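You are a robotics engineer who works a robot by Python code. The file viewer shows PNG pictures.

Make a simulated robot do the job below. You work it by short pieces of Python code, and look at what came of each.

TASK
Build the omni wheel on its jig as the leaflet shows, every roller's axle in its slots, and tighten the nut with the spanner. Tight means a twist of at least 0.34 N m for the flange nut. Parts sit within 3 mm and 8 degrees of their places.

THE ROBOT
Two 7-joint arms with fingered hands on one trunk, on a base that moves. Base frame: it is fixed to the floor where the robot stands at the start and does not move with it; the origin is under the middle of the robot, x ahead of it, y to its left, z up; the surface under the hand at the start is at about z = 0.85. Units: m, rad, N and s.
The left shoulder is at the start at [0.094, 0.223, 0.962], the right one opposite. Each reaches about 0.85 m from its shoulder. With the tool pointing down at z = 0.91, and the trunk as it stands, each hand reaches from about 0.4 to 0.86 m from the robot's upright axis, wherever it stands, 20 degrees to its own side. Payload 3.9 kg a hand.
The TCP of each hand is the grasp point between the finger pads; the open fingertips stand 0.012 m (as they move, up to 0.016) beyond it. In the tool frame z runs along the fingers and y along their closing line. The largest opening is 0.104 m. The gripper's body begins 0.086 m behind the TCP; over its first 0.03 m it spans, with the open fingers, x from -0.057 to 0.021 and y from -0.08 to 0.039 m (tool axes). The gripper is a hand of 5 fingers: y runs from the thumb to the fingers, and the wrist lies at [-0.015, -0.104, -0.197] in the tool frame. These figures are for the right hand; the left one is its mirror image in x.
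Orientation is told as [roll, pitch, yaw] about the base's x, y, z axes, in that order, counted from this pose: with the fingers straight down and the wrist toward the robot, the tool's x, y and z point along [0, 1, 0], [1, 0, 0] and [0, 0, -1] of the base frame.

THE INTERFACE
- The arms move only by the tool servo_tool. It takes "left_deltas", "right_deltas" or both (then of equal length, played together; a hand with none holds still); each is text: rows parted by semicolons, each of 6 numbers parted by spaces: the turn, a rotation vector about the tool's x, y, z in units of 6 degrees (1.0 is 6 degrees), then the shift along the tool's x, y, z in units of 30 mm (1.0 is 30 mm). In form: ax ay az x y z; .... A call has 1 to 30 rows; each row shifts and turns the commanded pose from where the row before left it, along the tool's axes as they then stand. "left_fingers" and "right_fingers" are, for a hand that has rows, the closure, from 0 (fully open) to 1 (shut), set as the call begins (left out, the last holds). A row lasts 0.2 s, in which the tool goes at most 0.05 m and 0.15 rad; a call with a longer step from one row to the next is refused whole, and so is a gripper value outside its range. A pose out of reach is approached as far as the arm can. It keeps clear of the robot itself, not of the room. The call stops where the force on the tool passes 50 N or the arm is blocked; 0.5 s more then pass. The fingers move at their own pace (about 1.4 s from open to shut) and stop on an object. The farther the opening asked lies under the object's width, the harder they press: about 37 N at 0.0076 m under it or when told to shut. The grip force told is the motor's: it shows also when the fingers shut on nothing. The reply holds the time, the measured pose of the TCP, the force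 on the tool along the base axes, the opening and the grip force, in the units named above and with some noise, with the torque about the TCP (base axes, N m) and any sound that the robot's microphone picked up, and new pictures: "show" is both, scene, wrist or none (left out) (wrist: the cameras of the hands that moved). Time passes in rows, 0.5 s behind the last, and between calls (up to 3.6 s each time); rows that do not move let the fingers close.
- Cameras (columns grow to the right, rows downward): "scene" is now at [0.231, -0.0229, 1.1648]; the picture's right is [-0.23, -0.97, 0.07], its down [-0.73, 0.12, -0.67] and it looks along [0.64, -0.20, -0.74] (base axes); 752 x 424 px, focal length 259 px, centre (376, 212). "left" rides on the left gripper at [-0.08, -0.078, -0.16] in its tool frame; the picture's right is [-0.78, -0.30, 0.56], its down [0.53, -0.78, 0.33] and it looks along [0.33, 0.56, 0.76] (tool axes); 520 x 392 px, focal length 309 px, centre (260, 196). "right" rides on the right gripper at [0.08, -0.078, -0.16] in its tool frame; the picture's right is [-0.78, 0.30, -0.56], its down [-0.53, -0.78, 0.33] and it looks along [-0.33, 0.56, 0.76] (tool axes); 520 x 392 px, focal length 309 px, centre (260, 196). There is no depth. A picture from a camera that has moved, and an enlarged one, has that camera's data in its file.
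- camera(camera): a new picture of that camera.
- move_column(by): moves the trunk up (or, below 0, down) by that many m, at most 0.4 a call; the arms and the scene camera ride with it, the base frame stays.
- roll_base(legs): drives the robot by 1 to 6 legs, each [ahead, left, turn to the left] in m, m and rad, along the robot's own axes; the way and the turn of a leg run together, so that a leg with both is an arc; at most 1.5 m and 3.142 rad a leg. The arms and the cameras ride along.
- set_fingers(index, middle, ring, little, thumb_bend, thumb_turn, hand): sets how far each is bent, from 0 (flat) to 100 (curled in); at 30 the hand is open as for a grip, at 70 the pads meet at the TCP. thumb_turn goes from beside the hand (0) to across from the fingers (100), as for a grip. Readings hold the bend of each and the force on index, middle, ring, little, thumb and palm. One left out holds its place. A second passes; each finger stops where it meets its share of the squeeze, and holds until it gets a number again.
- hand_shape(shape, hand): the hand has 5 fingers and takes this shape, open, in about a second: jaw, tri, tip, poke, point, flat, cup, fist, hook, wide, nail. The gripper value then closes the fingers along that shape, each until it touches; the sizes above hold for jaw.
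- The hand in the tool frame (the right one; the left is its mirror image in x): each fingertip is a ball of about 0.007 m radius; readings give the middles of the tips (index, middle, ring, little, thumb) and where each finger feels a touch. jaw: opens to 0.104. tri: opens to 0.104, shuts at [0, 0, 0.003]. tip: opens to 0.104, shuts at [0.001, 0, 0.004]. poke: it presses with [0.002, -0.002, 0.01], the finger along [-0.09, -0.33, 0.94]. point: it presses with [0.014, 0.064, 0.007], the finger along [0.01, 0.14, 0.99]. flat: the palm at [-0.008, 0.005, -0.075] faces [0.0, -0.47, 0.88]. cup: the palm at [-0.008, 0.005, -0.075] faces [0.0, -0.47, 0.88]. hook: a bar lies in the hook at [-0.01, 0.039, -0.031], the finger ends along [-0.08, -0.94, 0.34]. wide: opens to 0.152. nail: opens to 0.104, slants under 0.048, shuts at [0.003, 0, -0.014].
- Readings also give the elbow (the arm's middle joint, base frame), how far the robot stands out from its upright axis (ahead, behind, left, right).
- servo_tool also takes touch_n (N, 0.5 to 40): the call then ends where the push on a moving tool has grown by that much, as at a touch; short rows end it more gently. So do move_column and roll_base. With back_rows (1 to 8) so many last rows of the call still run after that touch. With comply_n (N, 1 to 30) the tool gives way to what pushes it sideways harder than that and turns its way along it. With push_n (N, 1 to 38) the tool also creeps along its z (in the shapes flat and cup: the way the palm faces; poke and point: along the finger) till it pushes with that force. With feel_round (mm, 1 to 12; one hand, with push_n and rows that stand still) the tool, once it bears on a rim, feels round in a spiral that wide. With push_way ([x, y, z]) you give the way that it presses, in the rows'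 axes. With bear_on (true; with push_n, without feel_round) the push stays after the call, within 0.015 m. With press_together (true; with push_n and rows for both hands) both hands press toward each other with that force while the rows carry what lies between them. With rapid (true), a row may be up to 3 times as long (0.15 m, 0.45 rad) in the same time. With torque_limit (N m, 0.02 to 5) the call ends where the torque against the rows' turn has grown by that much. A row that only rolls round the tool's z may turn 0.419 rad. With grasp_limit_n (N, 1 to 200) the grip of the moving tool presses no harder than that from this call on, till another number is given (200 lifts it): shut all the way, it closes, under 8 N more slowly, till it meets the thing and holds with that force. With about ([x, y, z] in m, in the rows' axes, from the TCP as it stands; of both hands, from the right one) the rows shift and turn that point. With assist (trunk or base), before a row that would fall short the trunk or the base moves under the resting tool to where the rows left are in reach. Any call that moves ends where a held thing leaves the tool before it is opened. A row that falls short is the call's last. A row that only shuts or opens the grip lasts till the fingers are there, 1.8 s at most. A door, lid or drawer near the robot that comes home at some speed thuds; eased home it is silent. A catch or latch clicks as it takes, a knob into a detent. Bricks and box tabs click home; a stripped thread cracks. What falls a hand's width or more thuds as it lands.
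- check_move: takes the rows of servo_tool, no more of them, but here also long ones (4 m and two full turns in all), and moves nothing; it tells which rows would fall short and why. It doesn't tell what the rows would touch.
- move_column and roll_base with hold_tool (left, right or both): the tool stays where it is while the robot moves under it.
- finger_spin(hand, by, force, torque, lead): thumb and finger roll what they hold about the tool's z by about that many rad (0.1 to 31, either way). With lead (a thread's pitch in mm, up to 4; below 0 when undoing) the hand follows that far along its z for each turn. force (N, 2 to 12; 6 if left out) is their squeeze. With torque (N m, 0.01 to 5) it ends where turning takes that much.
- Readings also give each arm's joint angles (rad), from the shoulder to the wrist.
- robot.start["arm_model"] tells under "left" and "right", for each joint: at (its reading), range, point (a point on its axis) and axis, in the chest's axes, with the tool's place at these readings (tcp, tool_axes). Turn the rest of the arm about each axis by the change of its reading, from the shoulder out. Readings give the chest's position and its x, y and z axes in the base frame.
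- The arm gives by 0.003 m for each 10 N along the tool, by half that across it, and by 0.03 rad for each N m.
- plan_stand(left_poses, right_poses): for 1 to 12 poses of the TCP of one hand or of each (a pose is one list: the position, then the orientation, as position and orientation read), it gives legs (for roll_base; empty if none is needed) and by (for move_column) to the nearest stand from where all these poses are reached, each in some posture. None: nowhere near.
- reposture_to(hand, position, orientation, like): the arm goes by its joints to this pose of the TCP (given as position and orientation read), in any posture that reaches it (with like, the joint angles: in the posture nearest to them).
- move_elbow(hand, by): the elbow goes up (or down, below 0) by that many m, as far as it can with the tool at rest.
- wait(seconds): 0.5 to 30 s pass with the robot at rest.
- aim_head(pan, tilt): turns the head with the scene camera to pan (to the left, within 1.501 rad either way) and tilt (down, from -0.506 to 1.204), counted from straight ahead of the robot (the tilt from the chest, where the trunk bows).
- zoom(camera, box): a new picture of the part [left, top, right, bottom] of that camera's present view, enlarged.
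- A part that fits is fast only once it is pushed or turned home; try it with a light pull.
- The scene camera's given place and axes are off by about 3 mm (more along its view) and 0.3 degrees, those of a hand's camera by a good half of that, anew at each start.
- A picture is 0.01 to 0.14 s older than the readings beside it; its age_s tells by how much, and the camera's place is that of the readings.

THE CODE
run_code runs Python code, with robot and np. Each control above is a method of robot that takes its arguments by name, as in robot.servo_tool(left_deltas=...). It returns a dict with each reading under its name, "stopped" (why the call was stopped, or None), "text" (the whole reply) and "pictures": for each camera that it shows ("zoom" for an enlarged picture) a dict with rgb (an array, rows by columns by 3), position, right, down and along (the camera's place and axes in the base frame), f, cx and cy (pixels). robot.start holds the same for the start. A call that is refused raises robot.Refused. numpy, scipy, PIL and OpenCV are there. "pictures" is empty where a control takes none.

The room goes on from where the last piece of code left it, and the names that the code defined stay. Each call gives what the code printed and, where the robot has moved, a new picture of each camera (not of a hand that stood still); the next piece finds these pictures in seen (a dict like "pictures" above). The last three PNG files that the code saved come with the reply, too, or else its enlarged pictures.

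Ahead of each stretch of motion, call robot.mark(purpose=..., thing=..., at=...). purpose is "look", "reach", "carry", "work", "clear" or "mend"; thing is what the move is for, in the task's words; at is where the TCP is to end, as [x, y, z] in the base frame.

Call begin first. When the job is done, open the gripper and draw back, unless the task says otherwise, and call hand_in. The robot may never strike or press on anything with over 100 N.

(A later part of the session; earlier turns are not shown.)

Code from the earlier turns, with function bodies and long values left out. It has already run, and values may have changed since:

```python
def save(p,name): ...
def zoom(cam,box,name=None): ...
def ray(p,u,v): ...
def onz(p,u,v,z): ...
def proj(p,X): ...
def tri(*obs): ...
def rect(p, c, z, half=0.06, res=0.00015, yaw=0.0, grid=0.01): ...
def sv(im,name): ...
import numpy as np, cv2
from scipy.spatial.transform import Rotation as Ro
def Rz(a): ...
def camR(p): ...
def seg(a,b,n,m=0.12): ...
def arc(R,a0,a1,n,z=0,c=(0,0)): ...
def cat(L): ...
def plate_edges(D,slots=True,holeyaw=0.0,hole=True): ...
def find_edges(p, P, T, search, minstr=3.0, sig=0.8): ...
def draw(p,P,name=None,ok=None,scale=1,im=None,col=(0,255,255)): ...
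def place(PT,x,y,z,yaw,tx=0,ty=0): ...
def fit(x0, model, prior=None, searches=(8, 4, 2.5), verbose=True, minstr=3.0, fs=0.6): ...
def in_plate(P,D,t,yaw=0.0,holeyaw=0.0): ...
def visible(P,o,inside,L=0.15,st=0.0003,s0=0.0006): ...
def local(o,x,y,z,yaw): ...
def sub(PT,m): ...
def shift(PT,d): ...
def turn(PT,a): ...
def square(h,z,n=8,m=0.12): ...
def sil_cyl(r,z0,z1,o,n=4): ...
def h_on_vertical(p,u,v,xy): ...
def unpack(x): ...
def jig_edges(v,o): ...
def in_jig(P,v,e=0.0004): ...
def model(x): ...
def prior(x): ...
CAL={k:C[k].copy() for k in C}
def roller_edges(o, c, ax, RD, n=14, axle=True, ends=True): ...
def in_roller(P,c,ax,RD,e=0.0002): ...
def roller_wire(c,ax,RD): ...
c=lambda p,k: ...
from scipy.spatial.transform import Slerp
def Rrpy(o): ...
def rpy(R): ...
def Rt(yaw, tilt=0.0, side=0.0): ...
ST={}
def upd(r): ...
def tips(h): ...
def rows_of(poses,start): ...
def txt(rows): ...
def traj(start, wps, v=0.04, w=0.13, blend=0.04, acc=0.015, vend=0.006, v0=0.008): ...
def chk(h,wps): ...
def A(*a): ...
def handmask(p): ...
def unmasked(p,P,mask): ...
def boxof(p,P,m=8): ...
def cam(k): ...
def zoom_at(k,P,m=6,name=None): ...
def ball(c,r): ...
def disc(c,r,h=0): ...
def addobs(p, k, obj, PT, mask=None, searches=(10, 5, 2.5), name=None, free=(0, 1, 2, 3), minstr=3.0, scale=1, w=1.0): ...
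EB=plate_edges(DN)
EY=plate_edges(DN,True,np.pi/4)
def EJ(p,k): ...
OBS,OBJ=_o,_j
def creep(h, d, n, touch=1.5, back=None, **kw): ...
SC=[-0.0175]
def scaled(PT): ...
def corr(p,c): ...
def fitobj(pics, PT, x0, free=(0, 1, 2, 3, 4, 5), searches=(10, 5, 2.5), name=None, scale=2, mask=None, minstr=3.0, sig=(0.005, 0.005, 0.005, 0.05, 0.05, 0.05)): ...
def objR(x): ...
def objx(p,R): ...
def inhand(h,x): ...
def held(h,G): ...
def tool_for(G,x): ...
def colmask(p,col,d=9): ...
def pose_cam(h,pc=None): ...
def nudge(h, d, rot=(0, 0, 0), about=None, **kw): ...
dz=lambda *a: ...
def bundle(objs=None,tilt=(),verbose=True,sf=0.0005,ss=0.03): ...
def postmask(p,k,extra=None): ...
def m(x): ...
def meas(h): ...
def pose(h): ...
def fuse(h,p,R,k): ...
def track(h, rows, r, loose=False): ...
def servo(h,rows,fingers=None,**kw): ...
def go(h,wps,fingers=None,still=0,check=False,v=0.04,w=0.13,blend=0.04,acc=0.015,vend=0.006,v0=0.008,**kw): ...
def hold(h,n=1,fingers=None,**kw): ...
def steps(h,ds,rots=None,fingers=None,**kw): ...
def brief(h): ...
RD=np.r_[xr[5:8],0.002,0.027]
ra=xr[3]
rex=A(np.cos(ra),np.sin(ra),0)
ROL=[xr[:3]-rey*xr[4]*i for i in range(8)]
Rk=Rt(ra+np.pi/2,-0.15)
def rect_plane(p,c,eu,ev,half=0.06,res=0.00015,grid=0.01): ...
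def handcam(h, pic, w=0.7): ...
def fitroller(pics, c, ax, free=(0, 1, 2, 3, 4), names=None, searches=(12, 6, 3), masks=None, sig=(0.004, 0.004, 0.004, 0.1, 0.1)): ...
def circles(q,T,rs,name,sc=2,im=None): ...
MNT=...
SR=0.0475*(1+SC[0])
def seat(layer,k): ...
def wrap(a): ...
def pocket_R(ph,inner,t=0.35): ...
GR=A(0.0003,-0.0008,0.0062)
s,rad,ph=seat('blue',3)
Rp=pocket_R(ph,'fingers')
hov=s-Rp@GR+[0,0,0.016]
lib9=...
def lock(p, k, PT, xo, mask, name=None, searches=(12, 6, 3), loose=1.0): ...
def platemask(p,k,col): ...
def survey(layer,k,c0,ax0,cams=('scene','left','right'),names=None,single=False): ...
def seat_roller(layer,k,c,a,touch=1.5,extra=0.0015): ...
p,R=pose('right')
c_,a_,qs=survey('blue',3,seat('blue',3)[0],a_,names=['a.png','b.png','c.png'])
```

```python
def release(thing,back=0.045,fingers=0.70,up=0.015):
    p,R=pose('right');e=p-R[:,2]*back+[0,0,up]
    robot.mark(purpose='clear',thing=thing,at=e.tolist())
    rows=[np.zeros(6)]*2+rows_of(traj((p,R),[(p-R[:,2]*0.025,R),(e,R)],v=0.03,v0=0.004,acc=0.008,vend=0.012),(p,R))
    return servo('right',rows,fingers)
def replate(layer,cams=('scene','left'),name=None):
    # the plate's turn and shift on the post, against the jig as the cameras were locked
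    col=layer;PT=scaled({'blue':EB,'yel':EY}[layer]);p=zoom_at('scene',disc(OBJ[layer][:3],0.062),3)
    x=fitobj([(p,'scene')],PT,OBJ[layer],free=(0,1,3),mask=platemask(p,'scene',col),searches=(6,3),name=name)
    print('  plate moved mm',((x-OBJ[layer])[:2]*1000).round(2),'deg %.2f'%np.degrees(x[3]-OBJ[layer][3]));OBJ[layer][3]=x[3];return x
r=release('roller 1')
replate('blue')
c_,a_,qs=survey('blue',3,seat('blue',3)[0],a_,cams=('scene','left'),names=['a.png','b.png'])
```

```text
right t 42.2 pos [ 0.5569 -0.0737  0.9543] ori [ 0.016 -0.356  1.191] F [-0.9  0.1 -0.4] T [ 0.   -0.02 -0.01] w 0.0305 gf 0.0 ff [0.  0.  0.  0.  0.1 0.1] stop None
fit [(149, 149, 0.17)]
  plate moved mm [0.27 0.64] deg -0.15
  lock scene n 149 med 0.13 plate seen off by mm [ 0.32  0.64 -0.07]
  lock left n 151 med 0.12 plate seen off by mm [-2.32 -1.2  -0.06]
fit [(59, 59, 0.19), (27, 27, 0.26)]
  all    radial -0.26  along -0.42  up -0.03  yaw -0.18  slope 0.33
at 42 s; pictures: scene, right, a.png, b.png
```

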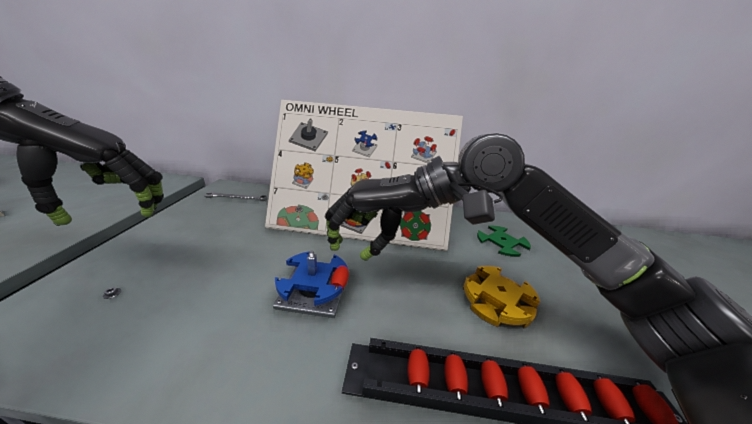

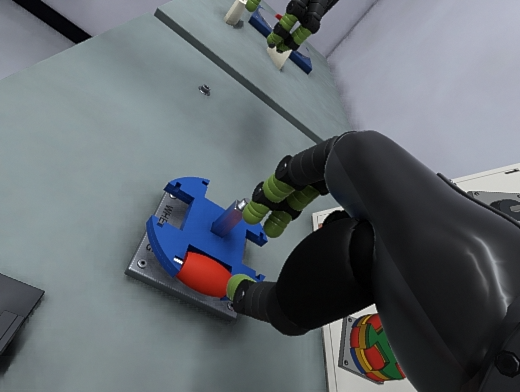

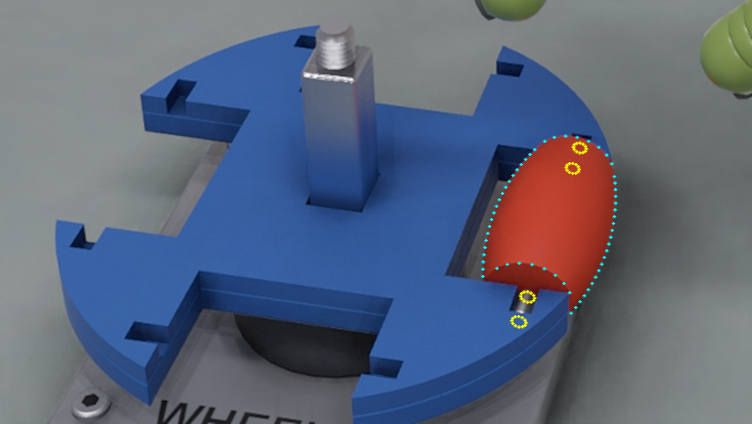

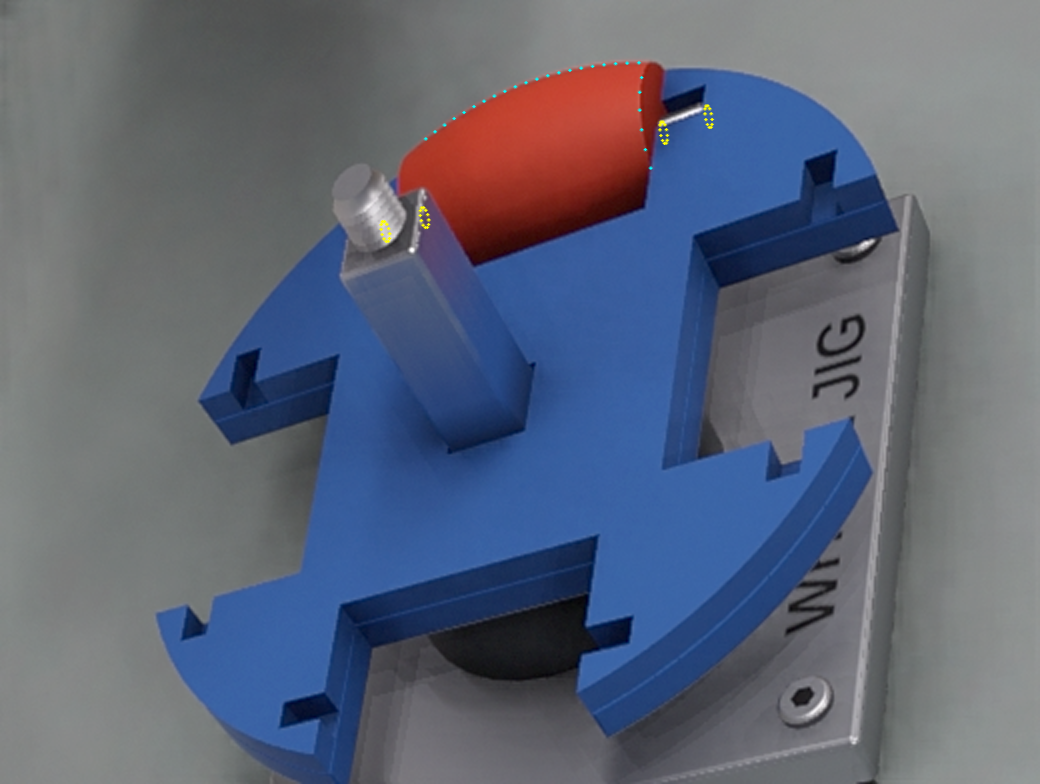

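```python
OBJ['blue'][:2]+=[0.00027,0.00064]
GP=A(0.0,-0.001,0.0058)
def pick(i,via=(),close=True):
    e=ROL[i]-Rk@GP;robot.mark(purpose='reach',thing='roller %d'%(i+1),at=e.tolist())
    r=go('right',list(via)+[(e-Rk[:,2]*0.065,Rk),(e,Rk)],v=0.04,vend=0.003,acc=0.011,blend=0.03,v0=0.012)
    ff=np.array(ST['right_finger forces'])
    if r['stopped'] or ff.max()>0.6: print('TOUCH before closing');return False
    if close:
        r=hold('right',2,fingers=1.0,grasp_limit_n=6)
        return look_inhand(ROL[i],rex)
def look_inhand(c0,a0,name='a.png'):
    pr=zoom('right',[190,185,310,310]);qr=corr(handcam('right',pr),CAL['right']);p,R=pose('right')
    c,a=fitroller([qr],c0,a0,names=[name]);print('  in tool (hand cam)',(R.T@(c-p)*1000).round(2),R.T@a)
    return R.T@(c-p),R.T@a
g=pick(1)
```

```text
right t 44.5 pos [ 0.4058 -0.1351  0.8771] ori [0.004 0.149 1.215] F [-1.   0.2  0. ] T [ 0.03 -0.01 -0.03] w 0.0305 gf 0.1 ff [0.  0.  0.  0.  0.1 0. ] stop None
    rows 9 read off mm [-1.8  1.   0.8] deg [ 0.13  0.19 -0.09]
right t 46.0 pos [ 0.4057 -0.1347  0.877 ] ori [0.004 0.149 1.215] F [-0.9  0.9 -0.1] T [ 0.02  0.01 -0.04] w 0.0202 gf 5.8 ff [3.5 2.3 0.  0.  5.2 0. ] stop None
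    ['right_touch: [[0.0083, 0.0108, 0.0049], [-0.0073, 0.0116, 0.0041], -, -, [-0.0009, -0.0132, 0.004]]']
fit [(35, 35, 0.23)]
  in tool (hand cam) [-0.38  1.21  5.84] [-0.9995  0.0305  0.0109]
at 46 s; pictures: scene, right, a.png
```

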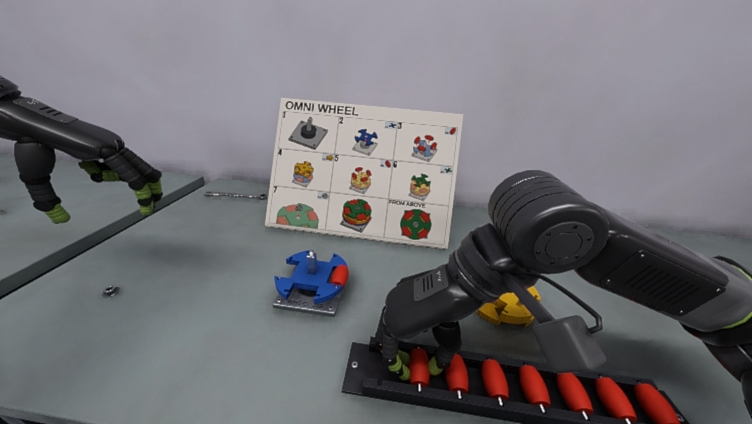

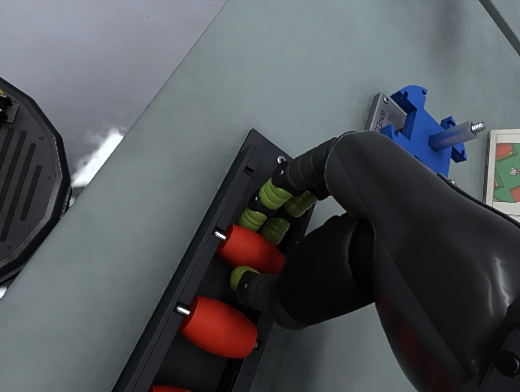

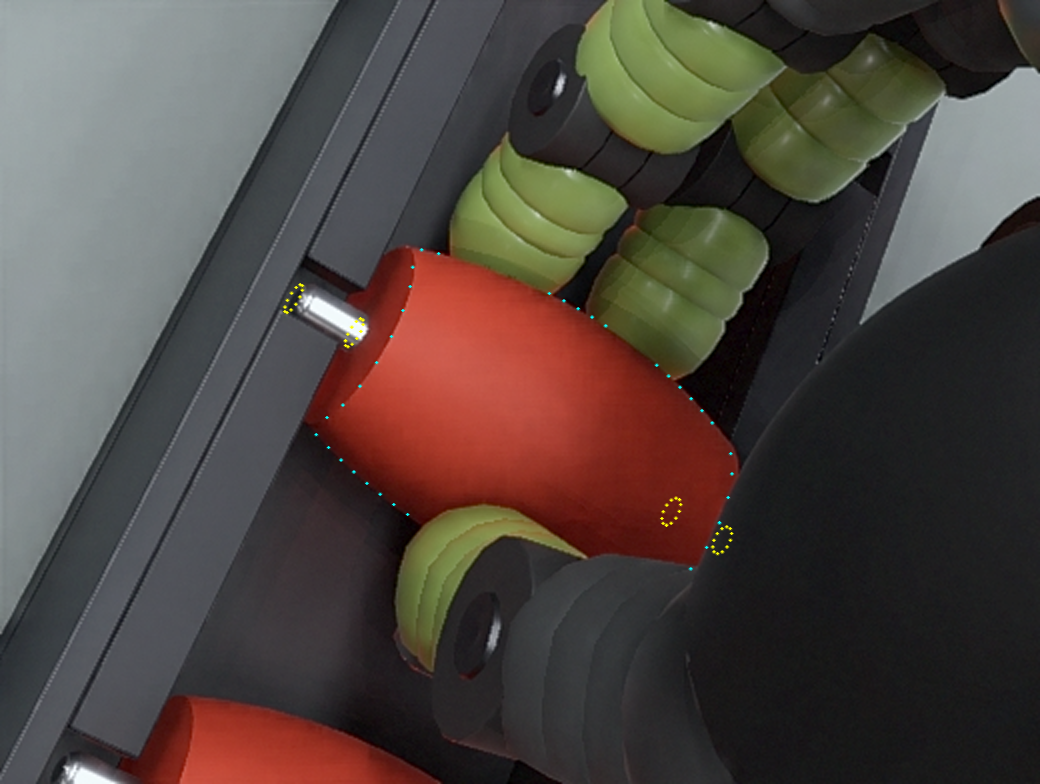

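```python
CAL['right'][:3]+=MNT['right'][1].T@(-A(0.0012,0.00125,-0.0007))
g=look_inhand(ROL[1],rex,None)
def carry(i,layer,k,inner,g,t=0.35,via=None,H=0.016,cams=('scene','left','right')):
    s,rad,ph=seat(layer,k);Rp=pocket_R(ph,inner,t)@Rz(0.024)
    gr=A(g[0][0],-0.0012,g[0][2]+0.0006);e=s-Rp@gr
    robot.mark(purpose='carry',thing='roller %d'%(i+1),at=e.tolist())
    p,R=pose('right');hov=e+[0,0,H];top=A(hov[0],hov[1],0.972)+rad*0.008
    wps=[(A(p[0],p[1],0.94),R)]+(via(p,R,top,Rp) if via else [])+[(top,Rp),(hov,Rp)]
    r=go('right',wps,v=0.04,v0=0.005,acc=0.011,vend=0.004,blend=0.03)
    p,R=pose('right');c,a,qs=survey(layer,k,p+R@gr,R[:,0],cams=cams,names=['a.png','b.png','c.png'],single=True)
    print('  in tool',(R.T@(c-p)*1000).round(2),R.T@a);return c,a
def over(p,R,top,Rp):
    m=Slerp([0,1],Ro.from_matrix([R,Rp]))(0.5).as_matrix();q=(p+top)/2;q[2]=0.98;return [(q,m)]
c_,a_=carry(1,'blue',1,'thumb',g,via=over)
```

```text
fit [(35, 35, 0.27)]
  in tool (hand cam) [-1.52 -0.1   6.44] [-0.9995  0.0311  0.0112]
right t 49.3 pos [0.5983 0.034  0.91  ] ori [-0.013  0.356  1.185] F [ 0.1  0.2 -0.5] T [0.01 0.02 0.01] w 0.0201 gf 6.5 ff [3.3 2.1 0.1 0.  5.1 0.1] stop None
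    ['right_touch: [[0.0075, 0.0119, 0.0044], [-0.0072, 0.0108, 0.0036], -, -, [-0.0004, -0.0139, 0.004]]']
    rows 14 read off mm [ 1.4  0.2 -0.3] deg [-0.41 -0.08 -0.03]
  lock scene n 131 med 0.11 plate seen off by mm [ 0.06  0.09 -0.05]
  lock left n 86 med 0.21 plate seen off by mm [-2.94 -2.18 -0.03]
  lock right n 86 med 0.19 plate seen off by mm [-0.74  0.29 -0.38]
fit [(26, 27, 0.15)]
  scene  radial 2.26  along -2.50  up 15.47  yaw -0.15  slope -0.80
fit [(34, 35, 0.2)]
  left   radial 1.23  along -1.60  up 16.16  yaw -0.30  slope -0.84
fit [(24, 28, 0.14)]
  right  radial 1.54  along -1.23  up 16.12  yaw -1.78  slope -8.37
fit [(26, 27, 0.26), (34, 35, 0.27), (28, 28, 0.33)]
  all    radial 1.59  along -1.44  up 16.52  yaw -0.30  slope -0.72
  in tool [-2.68 -0.    6.  ] [ 0.9998 -0.0151  0.0093]
at 49 s; pictures: scene, right, a.png, b.png, c.png
```

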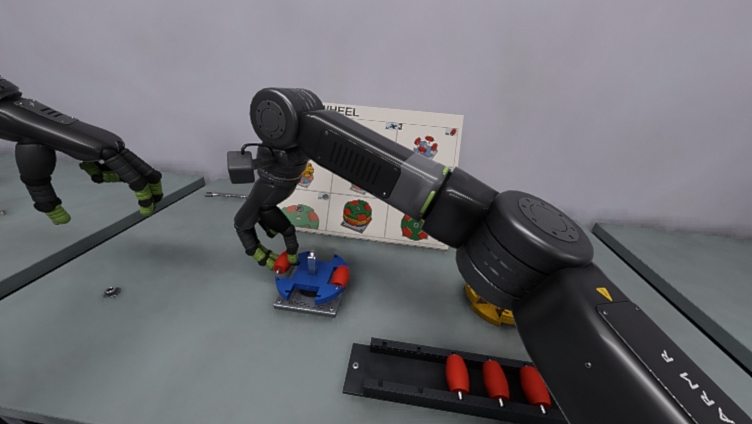

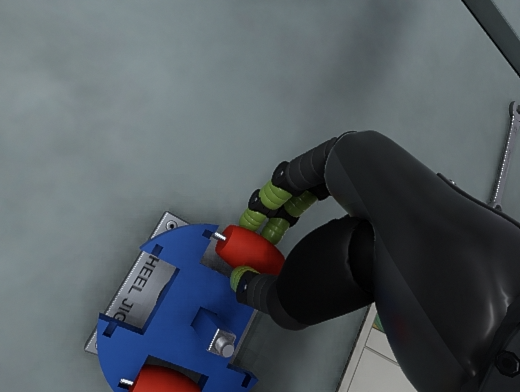

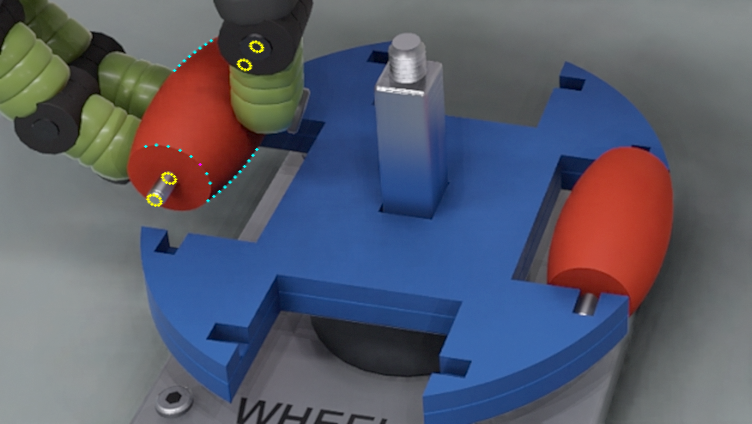

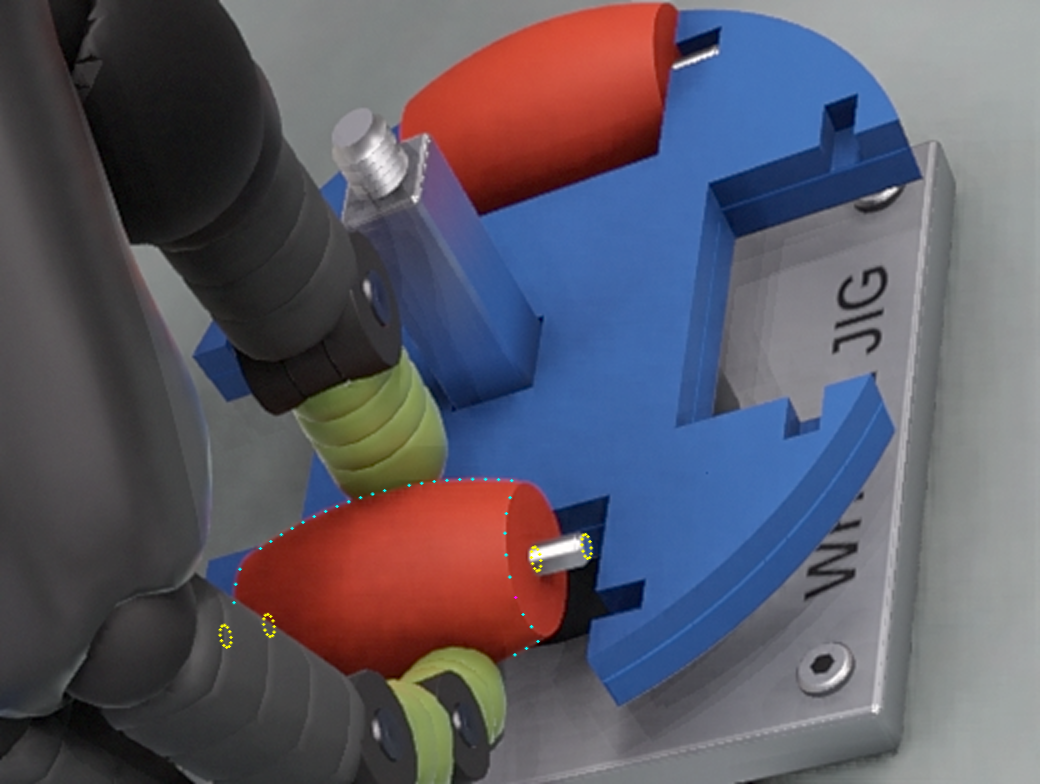

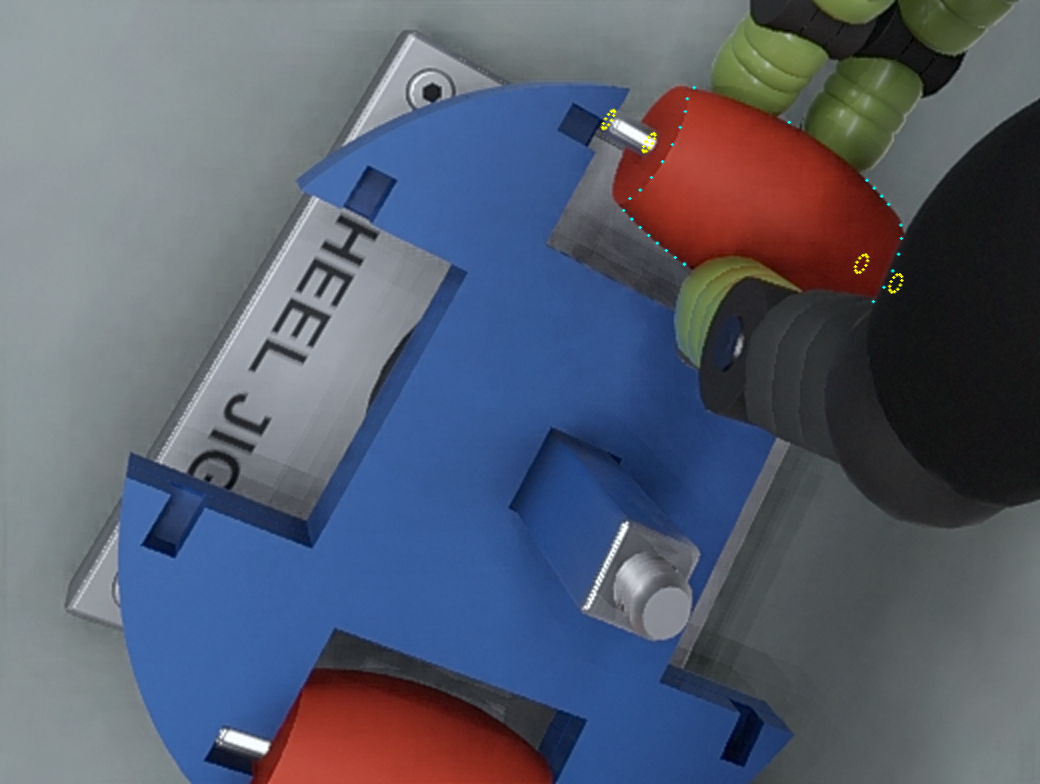

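```python
r=seat_roller('blue',1,c_,a_)
c_,a_,qs=survey('blue',1,seat('blue',1)[0]+[0,0,0.001],a_,names=['a.png','b.png','c.png'])
```

```text
right t 51.5 pos [0.5957 0.0323 0.8941] ori [0.005 0.357 1.191] F [-0.4 -0.8  0.7] T [-0.05  0.    0.01] w 0.0201 gf 6.0 ff [3.3 1.9 0.  0.1 5.9 0. ] stop stopped in row 9 (right hand): the force on the tool changed by as much as was asked; the commanded pose now lies on the row's line, as far along as the tool got
    ['right_touch: [[0.008, 0.0113, 0.0039], [-0.0071, 0.0104, 0.0041], -, -, [0.0011, -0.0149, 0.0051]]']
  planned drop 18.024560226461873 read 16.13308311709305
  lock scene n 116 med 0.11 plate seen off by mm [-0.14 -0.4  -0.  ]
  lock left n 74 med 0.21 plate seen off by mm [-3.27 -2.42  0.23]
  lock right n 63 med 0.14 plate seen off by mm [-0.15 -0.49 -0.76]
fit [(22, 23, 0.33), (33, 33, 0.2), (27, 27, 0.35)]
  all    radial -0.43  along 1.10  up 1.25  yaw -0.40  slope -0.00
at 52 s; pictures: scene, right, a.png, b.png, c.png
```

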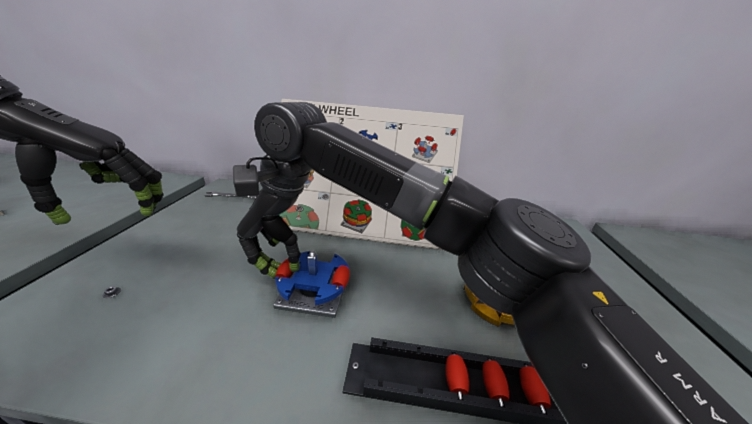

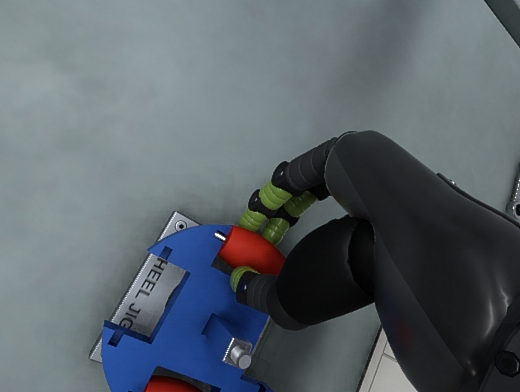

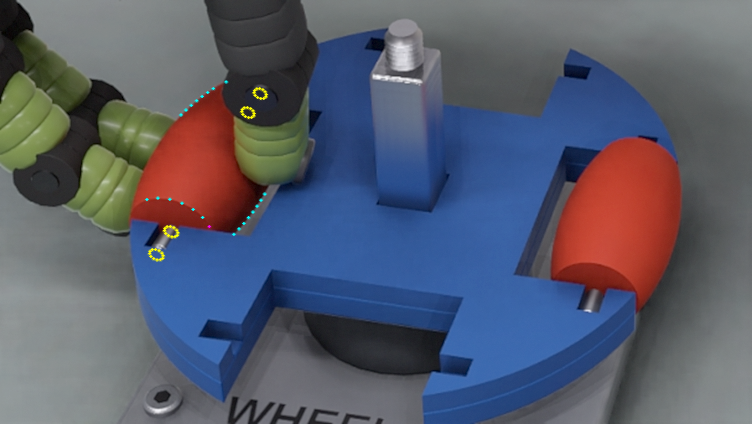

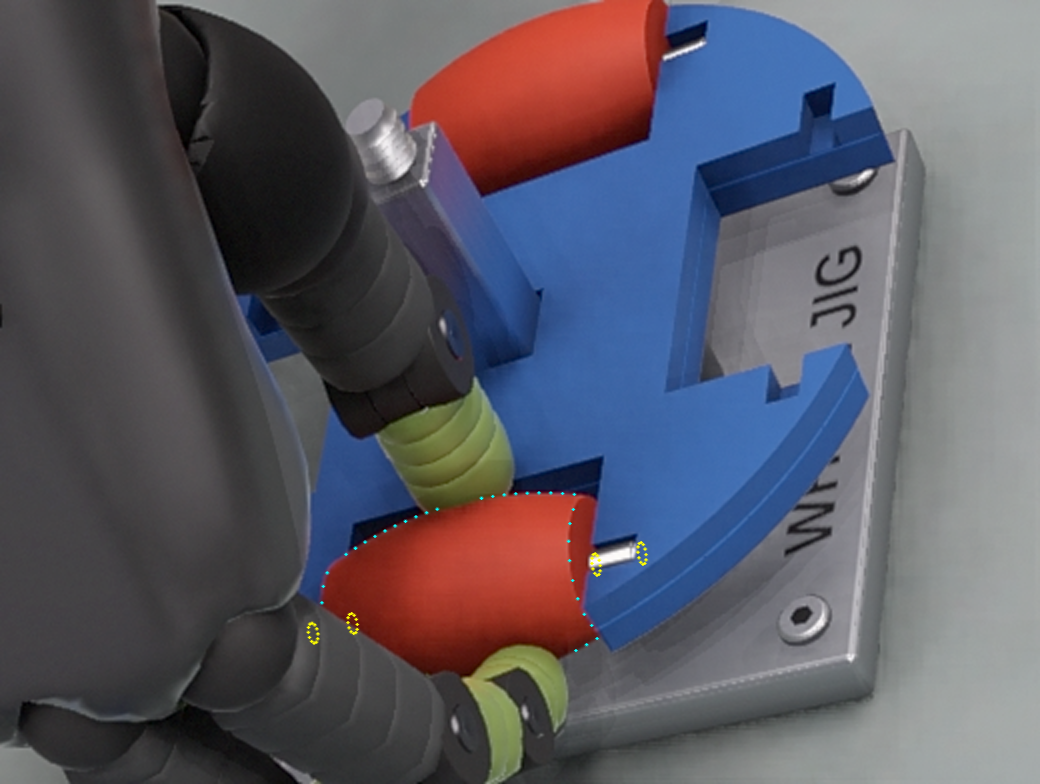

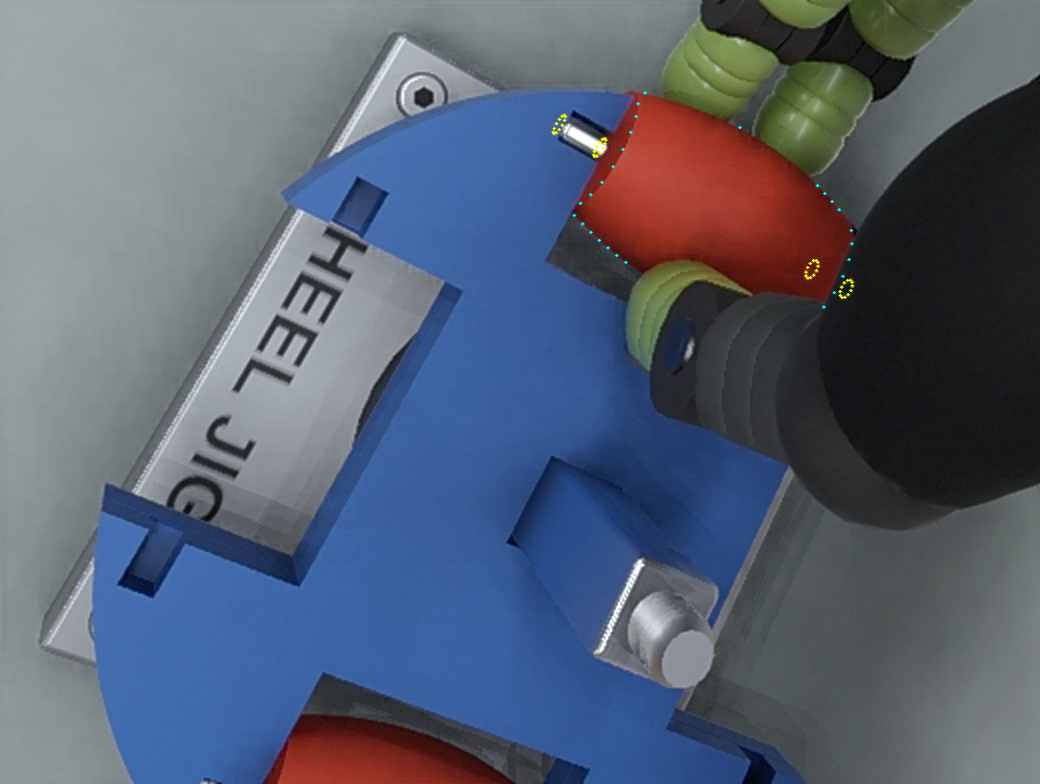

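```python
r=release('roller 2',up=0.035)
x=replate('blue');OBJ['blue'][:2]=x[:2]
c_,a_,qs=survey('blue',1,seat('blue',1)[0],a_,cams=('scene','left'),names=['b.png','c.png'])
assert abs(c_[2]-seat('blue',1)[0][2])<0.0008
p,R=pose('right')
g=pick(2,via=[(A(0.52,-0.06,0.985),Rt(ra+np.pi/2,-0.25))])
```

```text
right t 55.0 pos [0.6017 0.0464 0.9714] ori [0.006 0.357 1.191] F [-0.9  0.6  0.6] T [-0.01 -0.01  0.01] w 0.0296 gf 0.1 ff [0.  0.1 0.1 0.  0.  0.1] stop None
fit [(128, 128, 0.11)]
  plate moved mm [-0.17 -0.52] deg 0.00
  lock scene n 129 med 0.08 plate seen off by mm [ 0.11  0.1  -0.08]
  lock left n 105 med 0.17 plate seen off by mm [-3.07 -2.21 -0.03]
fit [(54, 54, 0.36), (60, 60, 0.08)]
  all    radial -0.44  along 0.83  up 0.22  yaw -0.12  slope -0.25
right t 58.6 pos [ 0.3925 -0.1795  0.8778] ori [0.    0.151 1.223] F [-0.1  0.1  0.3] T [-0.05 -0.02  0.03] w 0.0296 gf 0.1 ff [0.  0.  0.  0.1 0.  0.1] stop None
    rows 13 read off mm [ 0.9 -0.2  1.5] deg [-0.05  0.02  0.41]
right t 60.1 pos [ 0.3926 -0.179   0.8777] ori [0.002 0.151 1.223] F [-0.1  1.7  0.7] T [ 0.01  0.02 -0.02] w 0.0198 gf 5.7 ff [4.3 1.8 0.1 0.1 4.4 0. ] stop None
    ['right_touch: [[0.0094, 0.0116, 0.005], [-0.0078, 0.011, 0.0054], -, -, [-0.0004, -0.0129, 0.0034]]']
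fit [(35, 35, 0.17)]
  in tool (hand cam) [ 0.41 -0.53  5.45] [-1.     -0.0043  0.001 ]
at 60 s; pictures: scene, right, b.png, c.png, a.png
```

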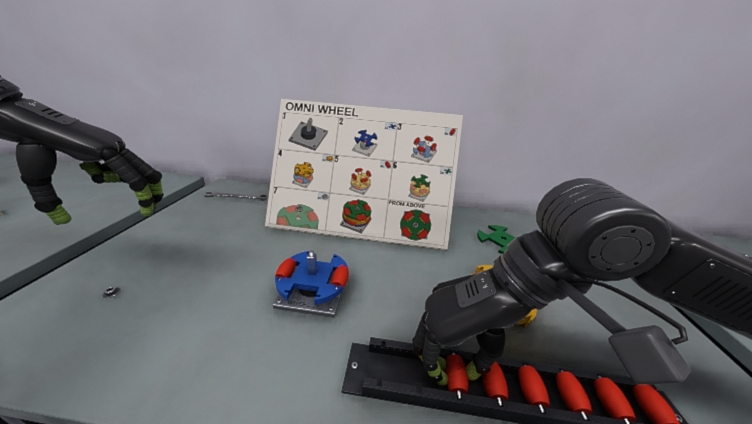

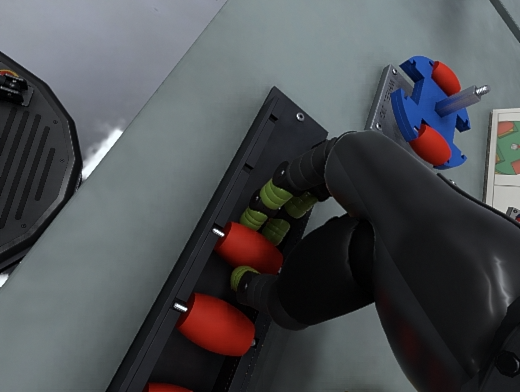

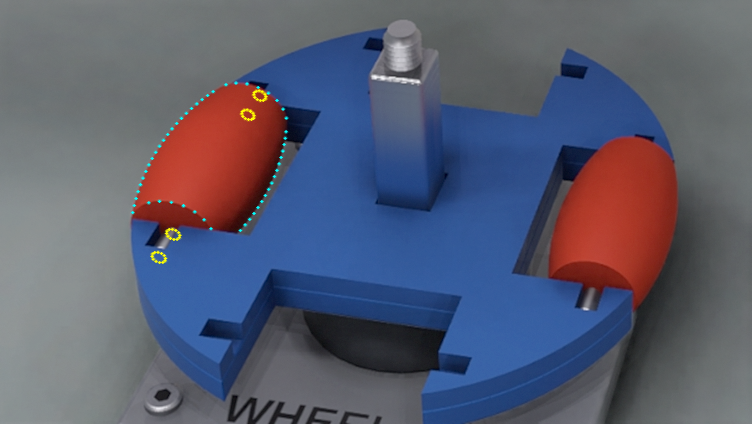

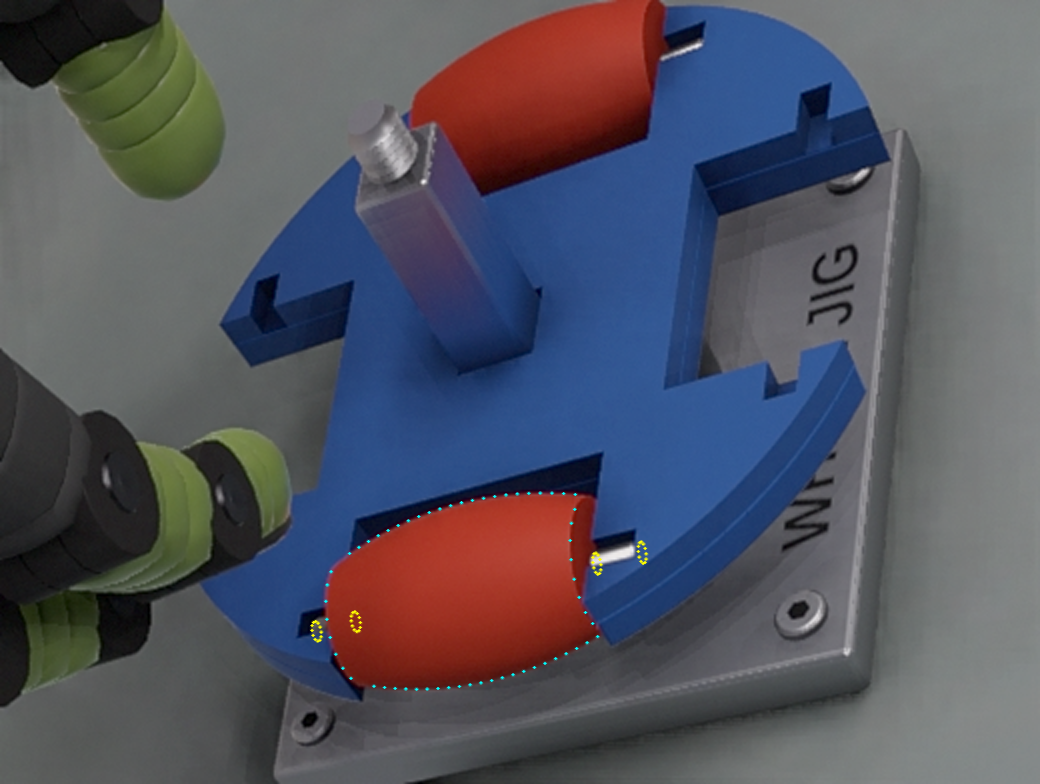

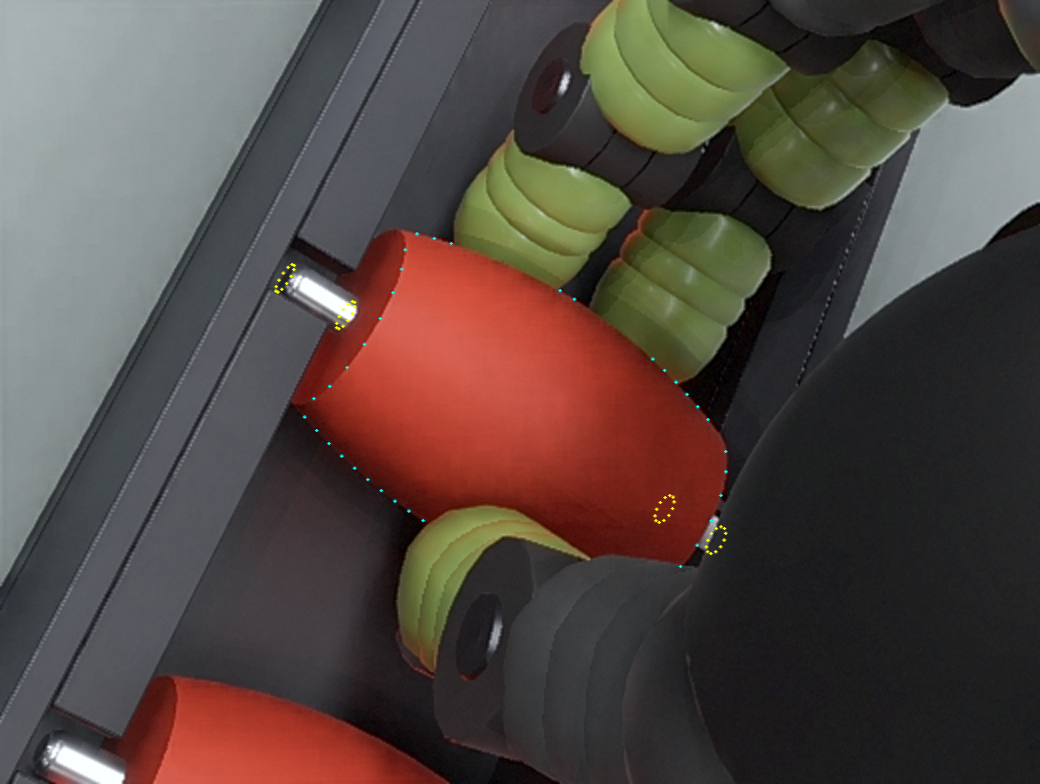

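```python
c_,a_=carry(2,'blue',0,'thumb',g,via=over)
```

```text
right t 65.3 pos [ 0.6271 -0.032   0.9103] ori [-0.007  0.348 -0.379] F [-0.7 -0.7 -1. ] T [0.04 0.01 0.  ] w 0.0204 gf 5.9 ff [3.3 2.4 0.1 0.  5.5 0. ] stop None
    ['right_touch: [[0.009, 0.0121, 0.0048], [-0.0079, 0.0115, 0.0033], -, -, [0.0004, -0.013, 0.0045]]']
    rows 20 read off mm [-0.2  0.7  0.9] deg [ 0.05 -0.14  0.24]
  lock scene n 121 med 0.10 plate seen off by mm [-0.09  0.04 -0.04]
  lock left n 122 med 0.15 plate seen off by mm [-2.26 -2.43 -0.45]
  lock right n 70 med 0.18 plate seen off by mm [-1.69 -1.02 -0.72]
fit [(15, 18, 0.2)]
  scene  radial -0.51  along 0.26  up 19.30  yaw 6.25  slope 1.07
fit [(26, 27, 0.11)]
  left   radial 3.34  along 0.20  up 15.92  yaw 0.09  slope -1.78
fit [(27, 27, 0.04)]
  right  radial 2.39  along 1.02  up 16.51  yaw -0.17  slope -2.72
fit [(17, 17, 0.09), (26, 27, 0.16), (28, 28, 0.12)]
  all    radial 2.42  along 1.34  up 17.05  yaw 0.05  slope -1.95
  in tool [1.68 0.82 4.39] [ 0.9994 -0.0123  0.0322]
at 65 s; pictures: scene, right, a.png, b.png, c.png
```

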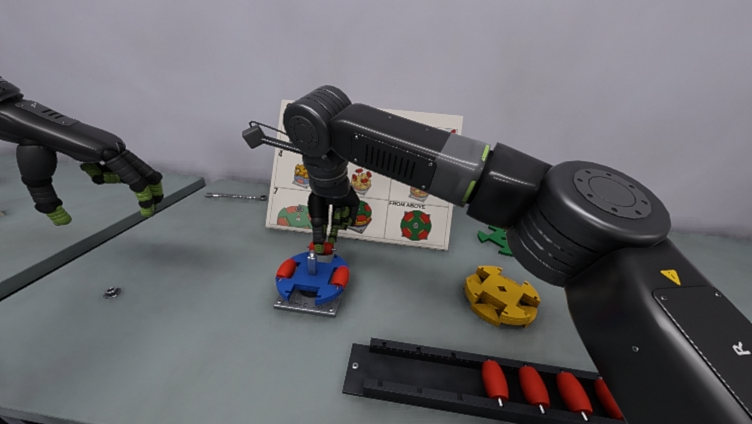

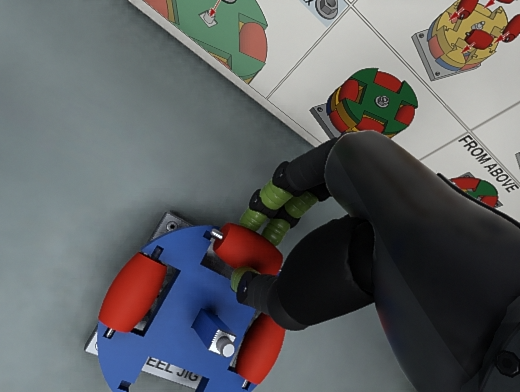

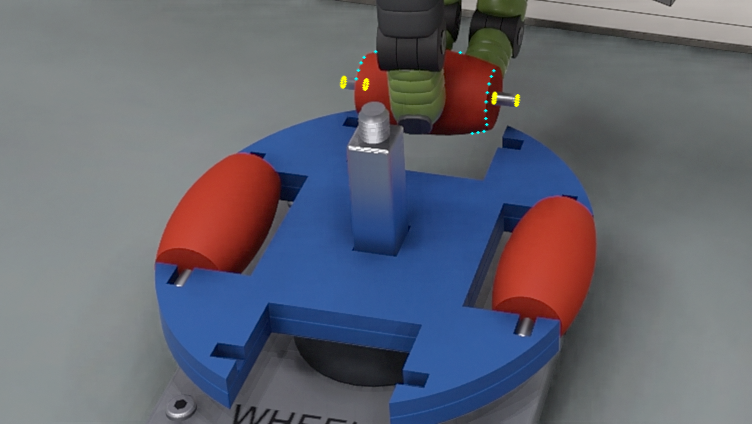

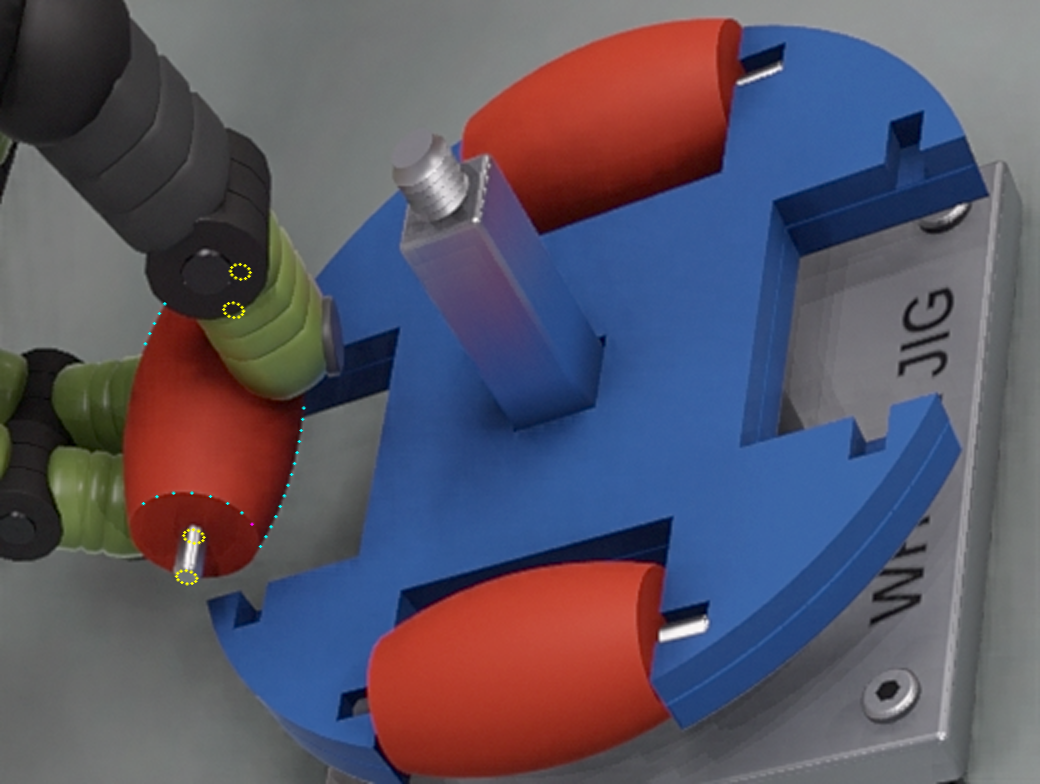

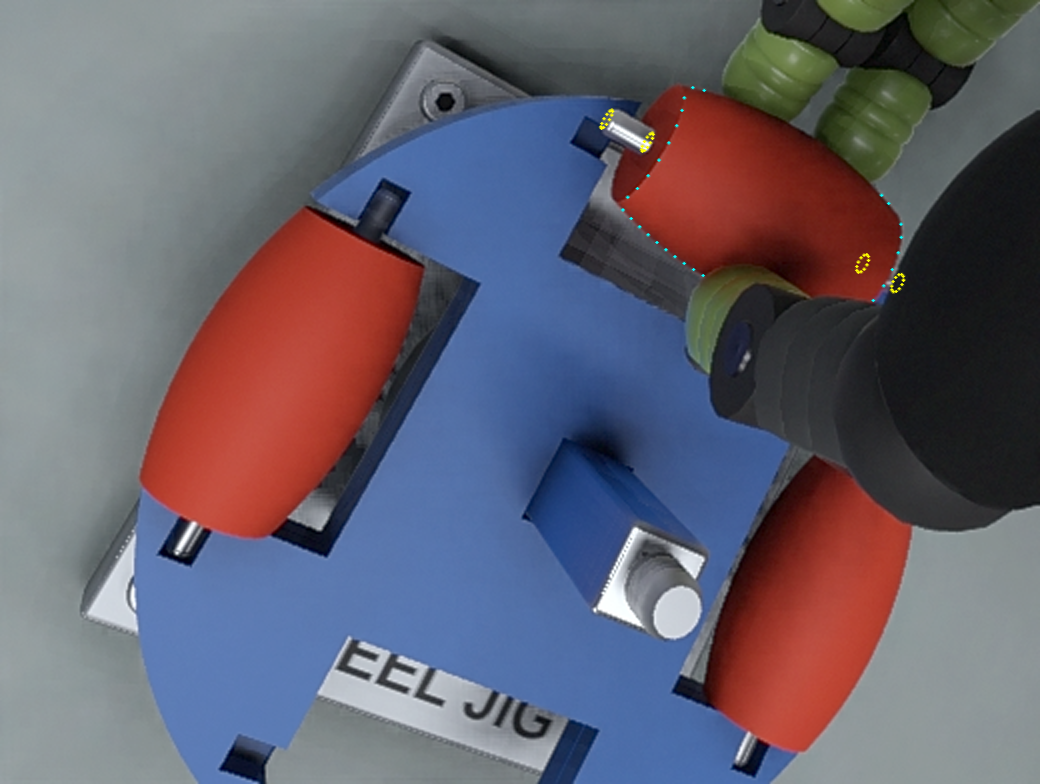

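```python
r=seat_roller('blue',0,c_,a_)
c_,a_,qs=survey('blue',0,seat('blue',0)[0]+[0,0,0.0015],a_,names=['a.png','b.png','c.png'])
```

```text
right t 67.5 pos [ 0.6238 -0.0326  0.8948] ori [ 0.031  0.347 -0.367] F [-0.3 -0.8  0.3] T [0.04 0.02 0.01] w 0.02 gf 6.2 ff [3.5 1.9 0.  0.  6.2 0. ] stop stopped in row 9 (right hand): the force on the tool changed by as much as was asked; the commanded pose now lies on the row's line, as far along as the tool got
    ['right_touch: [[0.0092, 0.0112, 0.0053], [-0.0078, 0.0113, 0.0035], -, -, [-0.0016, -0.013, 0.0051]]']
  planned drop 18.546250815434316 read 14.764815984782631
  lock scene n 109 med 0.09 plate seen off by mm [-0.18 -0.05  0.08]
  lock left n 96 med 0.15 plate seen off by mm [-2.69 -2.43 -0.26]
  lock right n 58 med 0.26 plate seen off by mm [-2.04 -0.58 -0.68]
fit [(9, 9, 0.3), (24, 24, 0.28), (28, 28, 0.24)]
  all    radial -0.06  along -0.20  up 1.76  yaw 0.83  slope 1.96
at 67 s; pictures: scene, right, a.png, b.png, c.png
```

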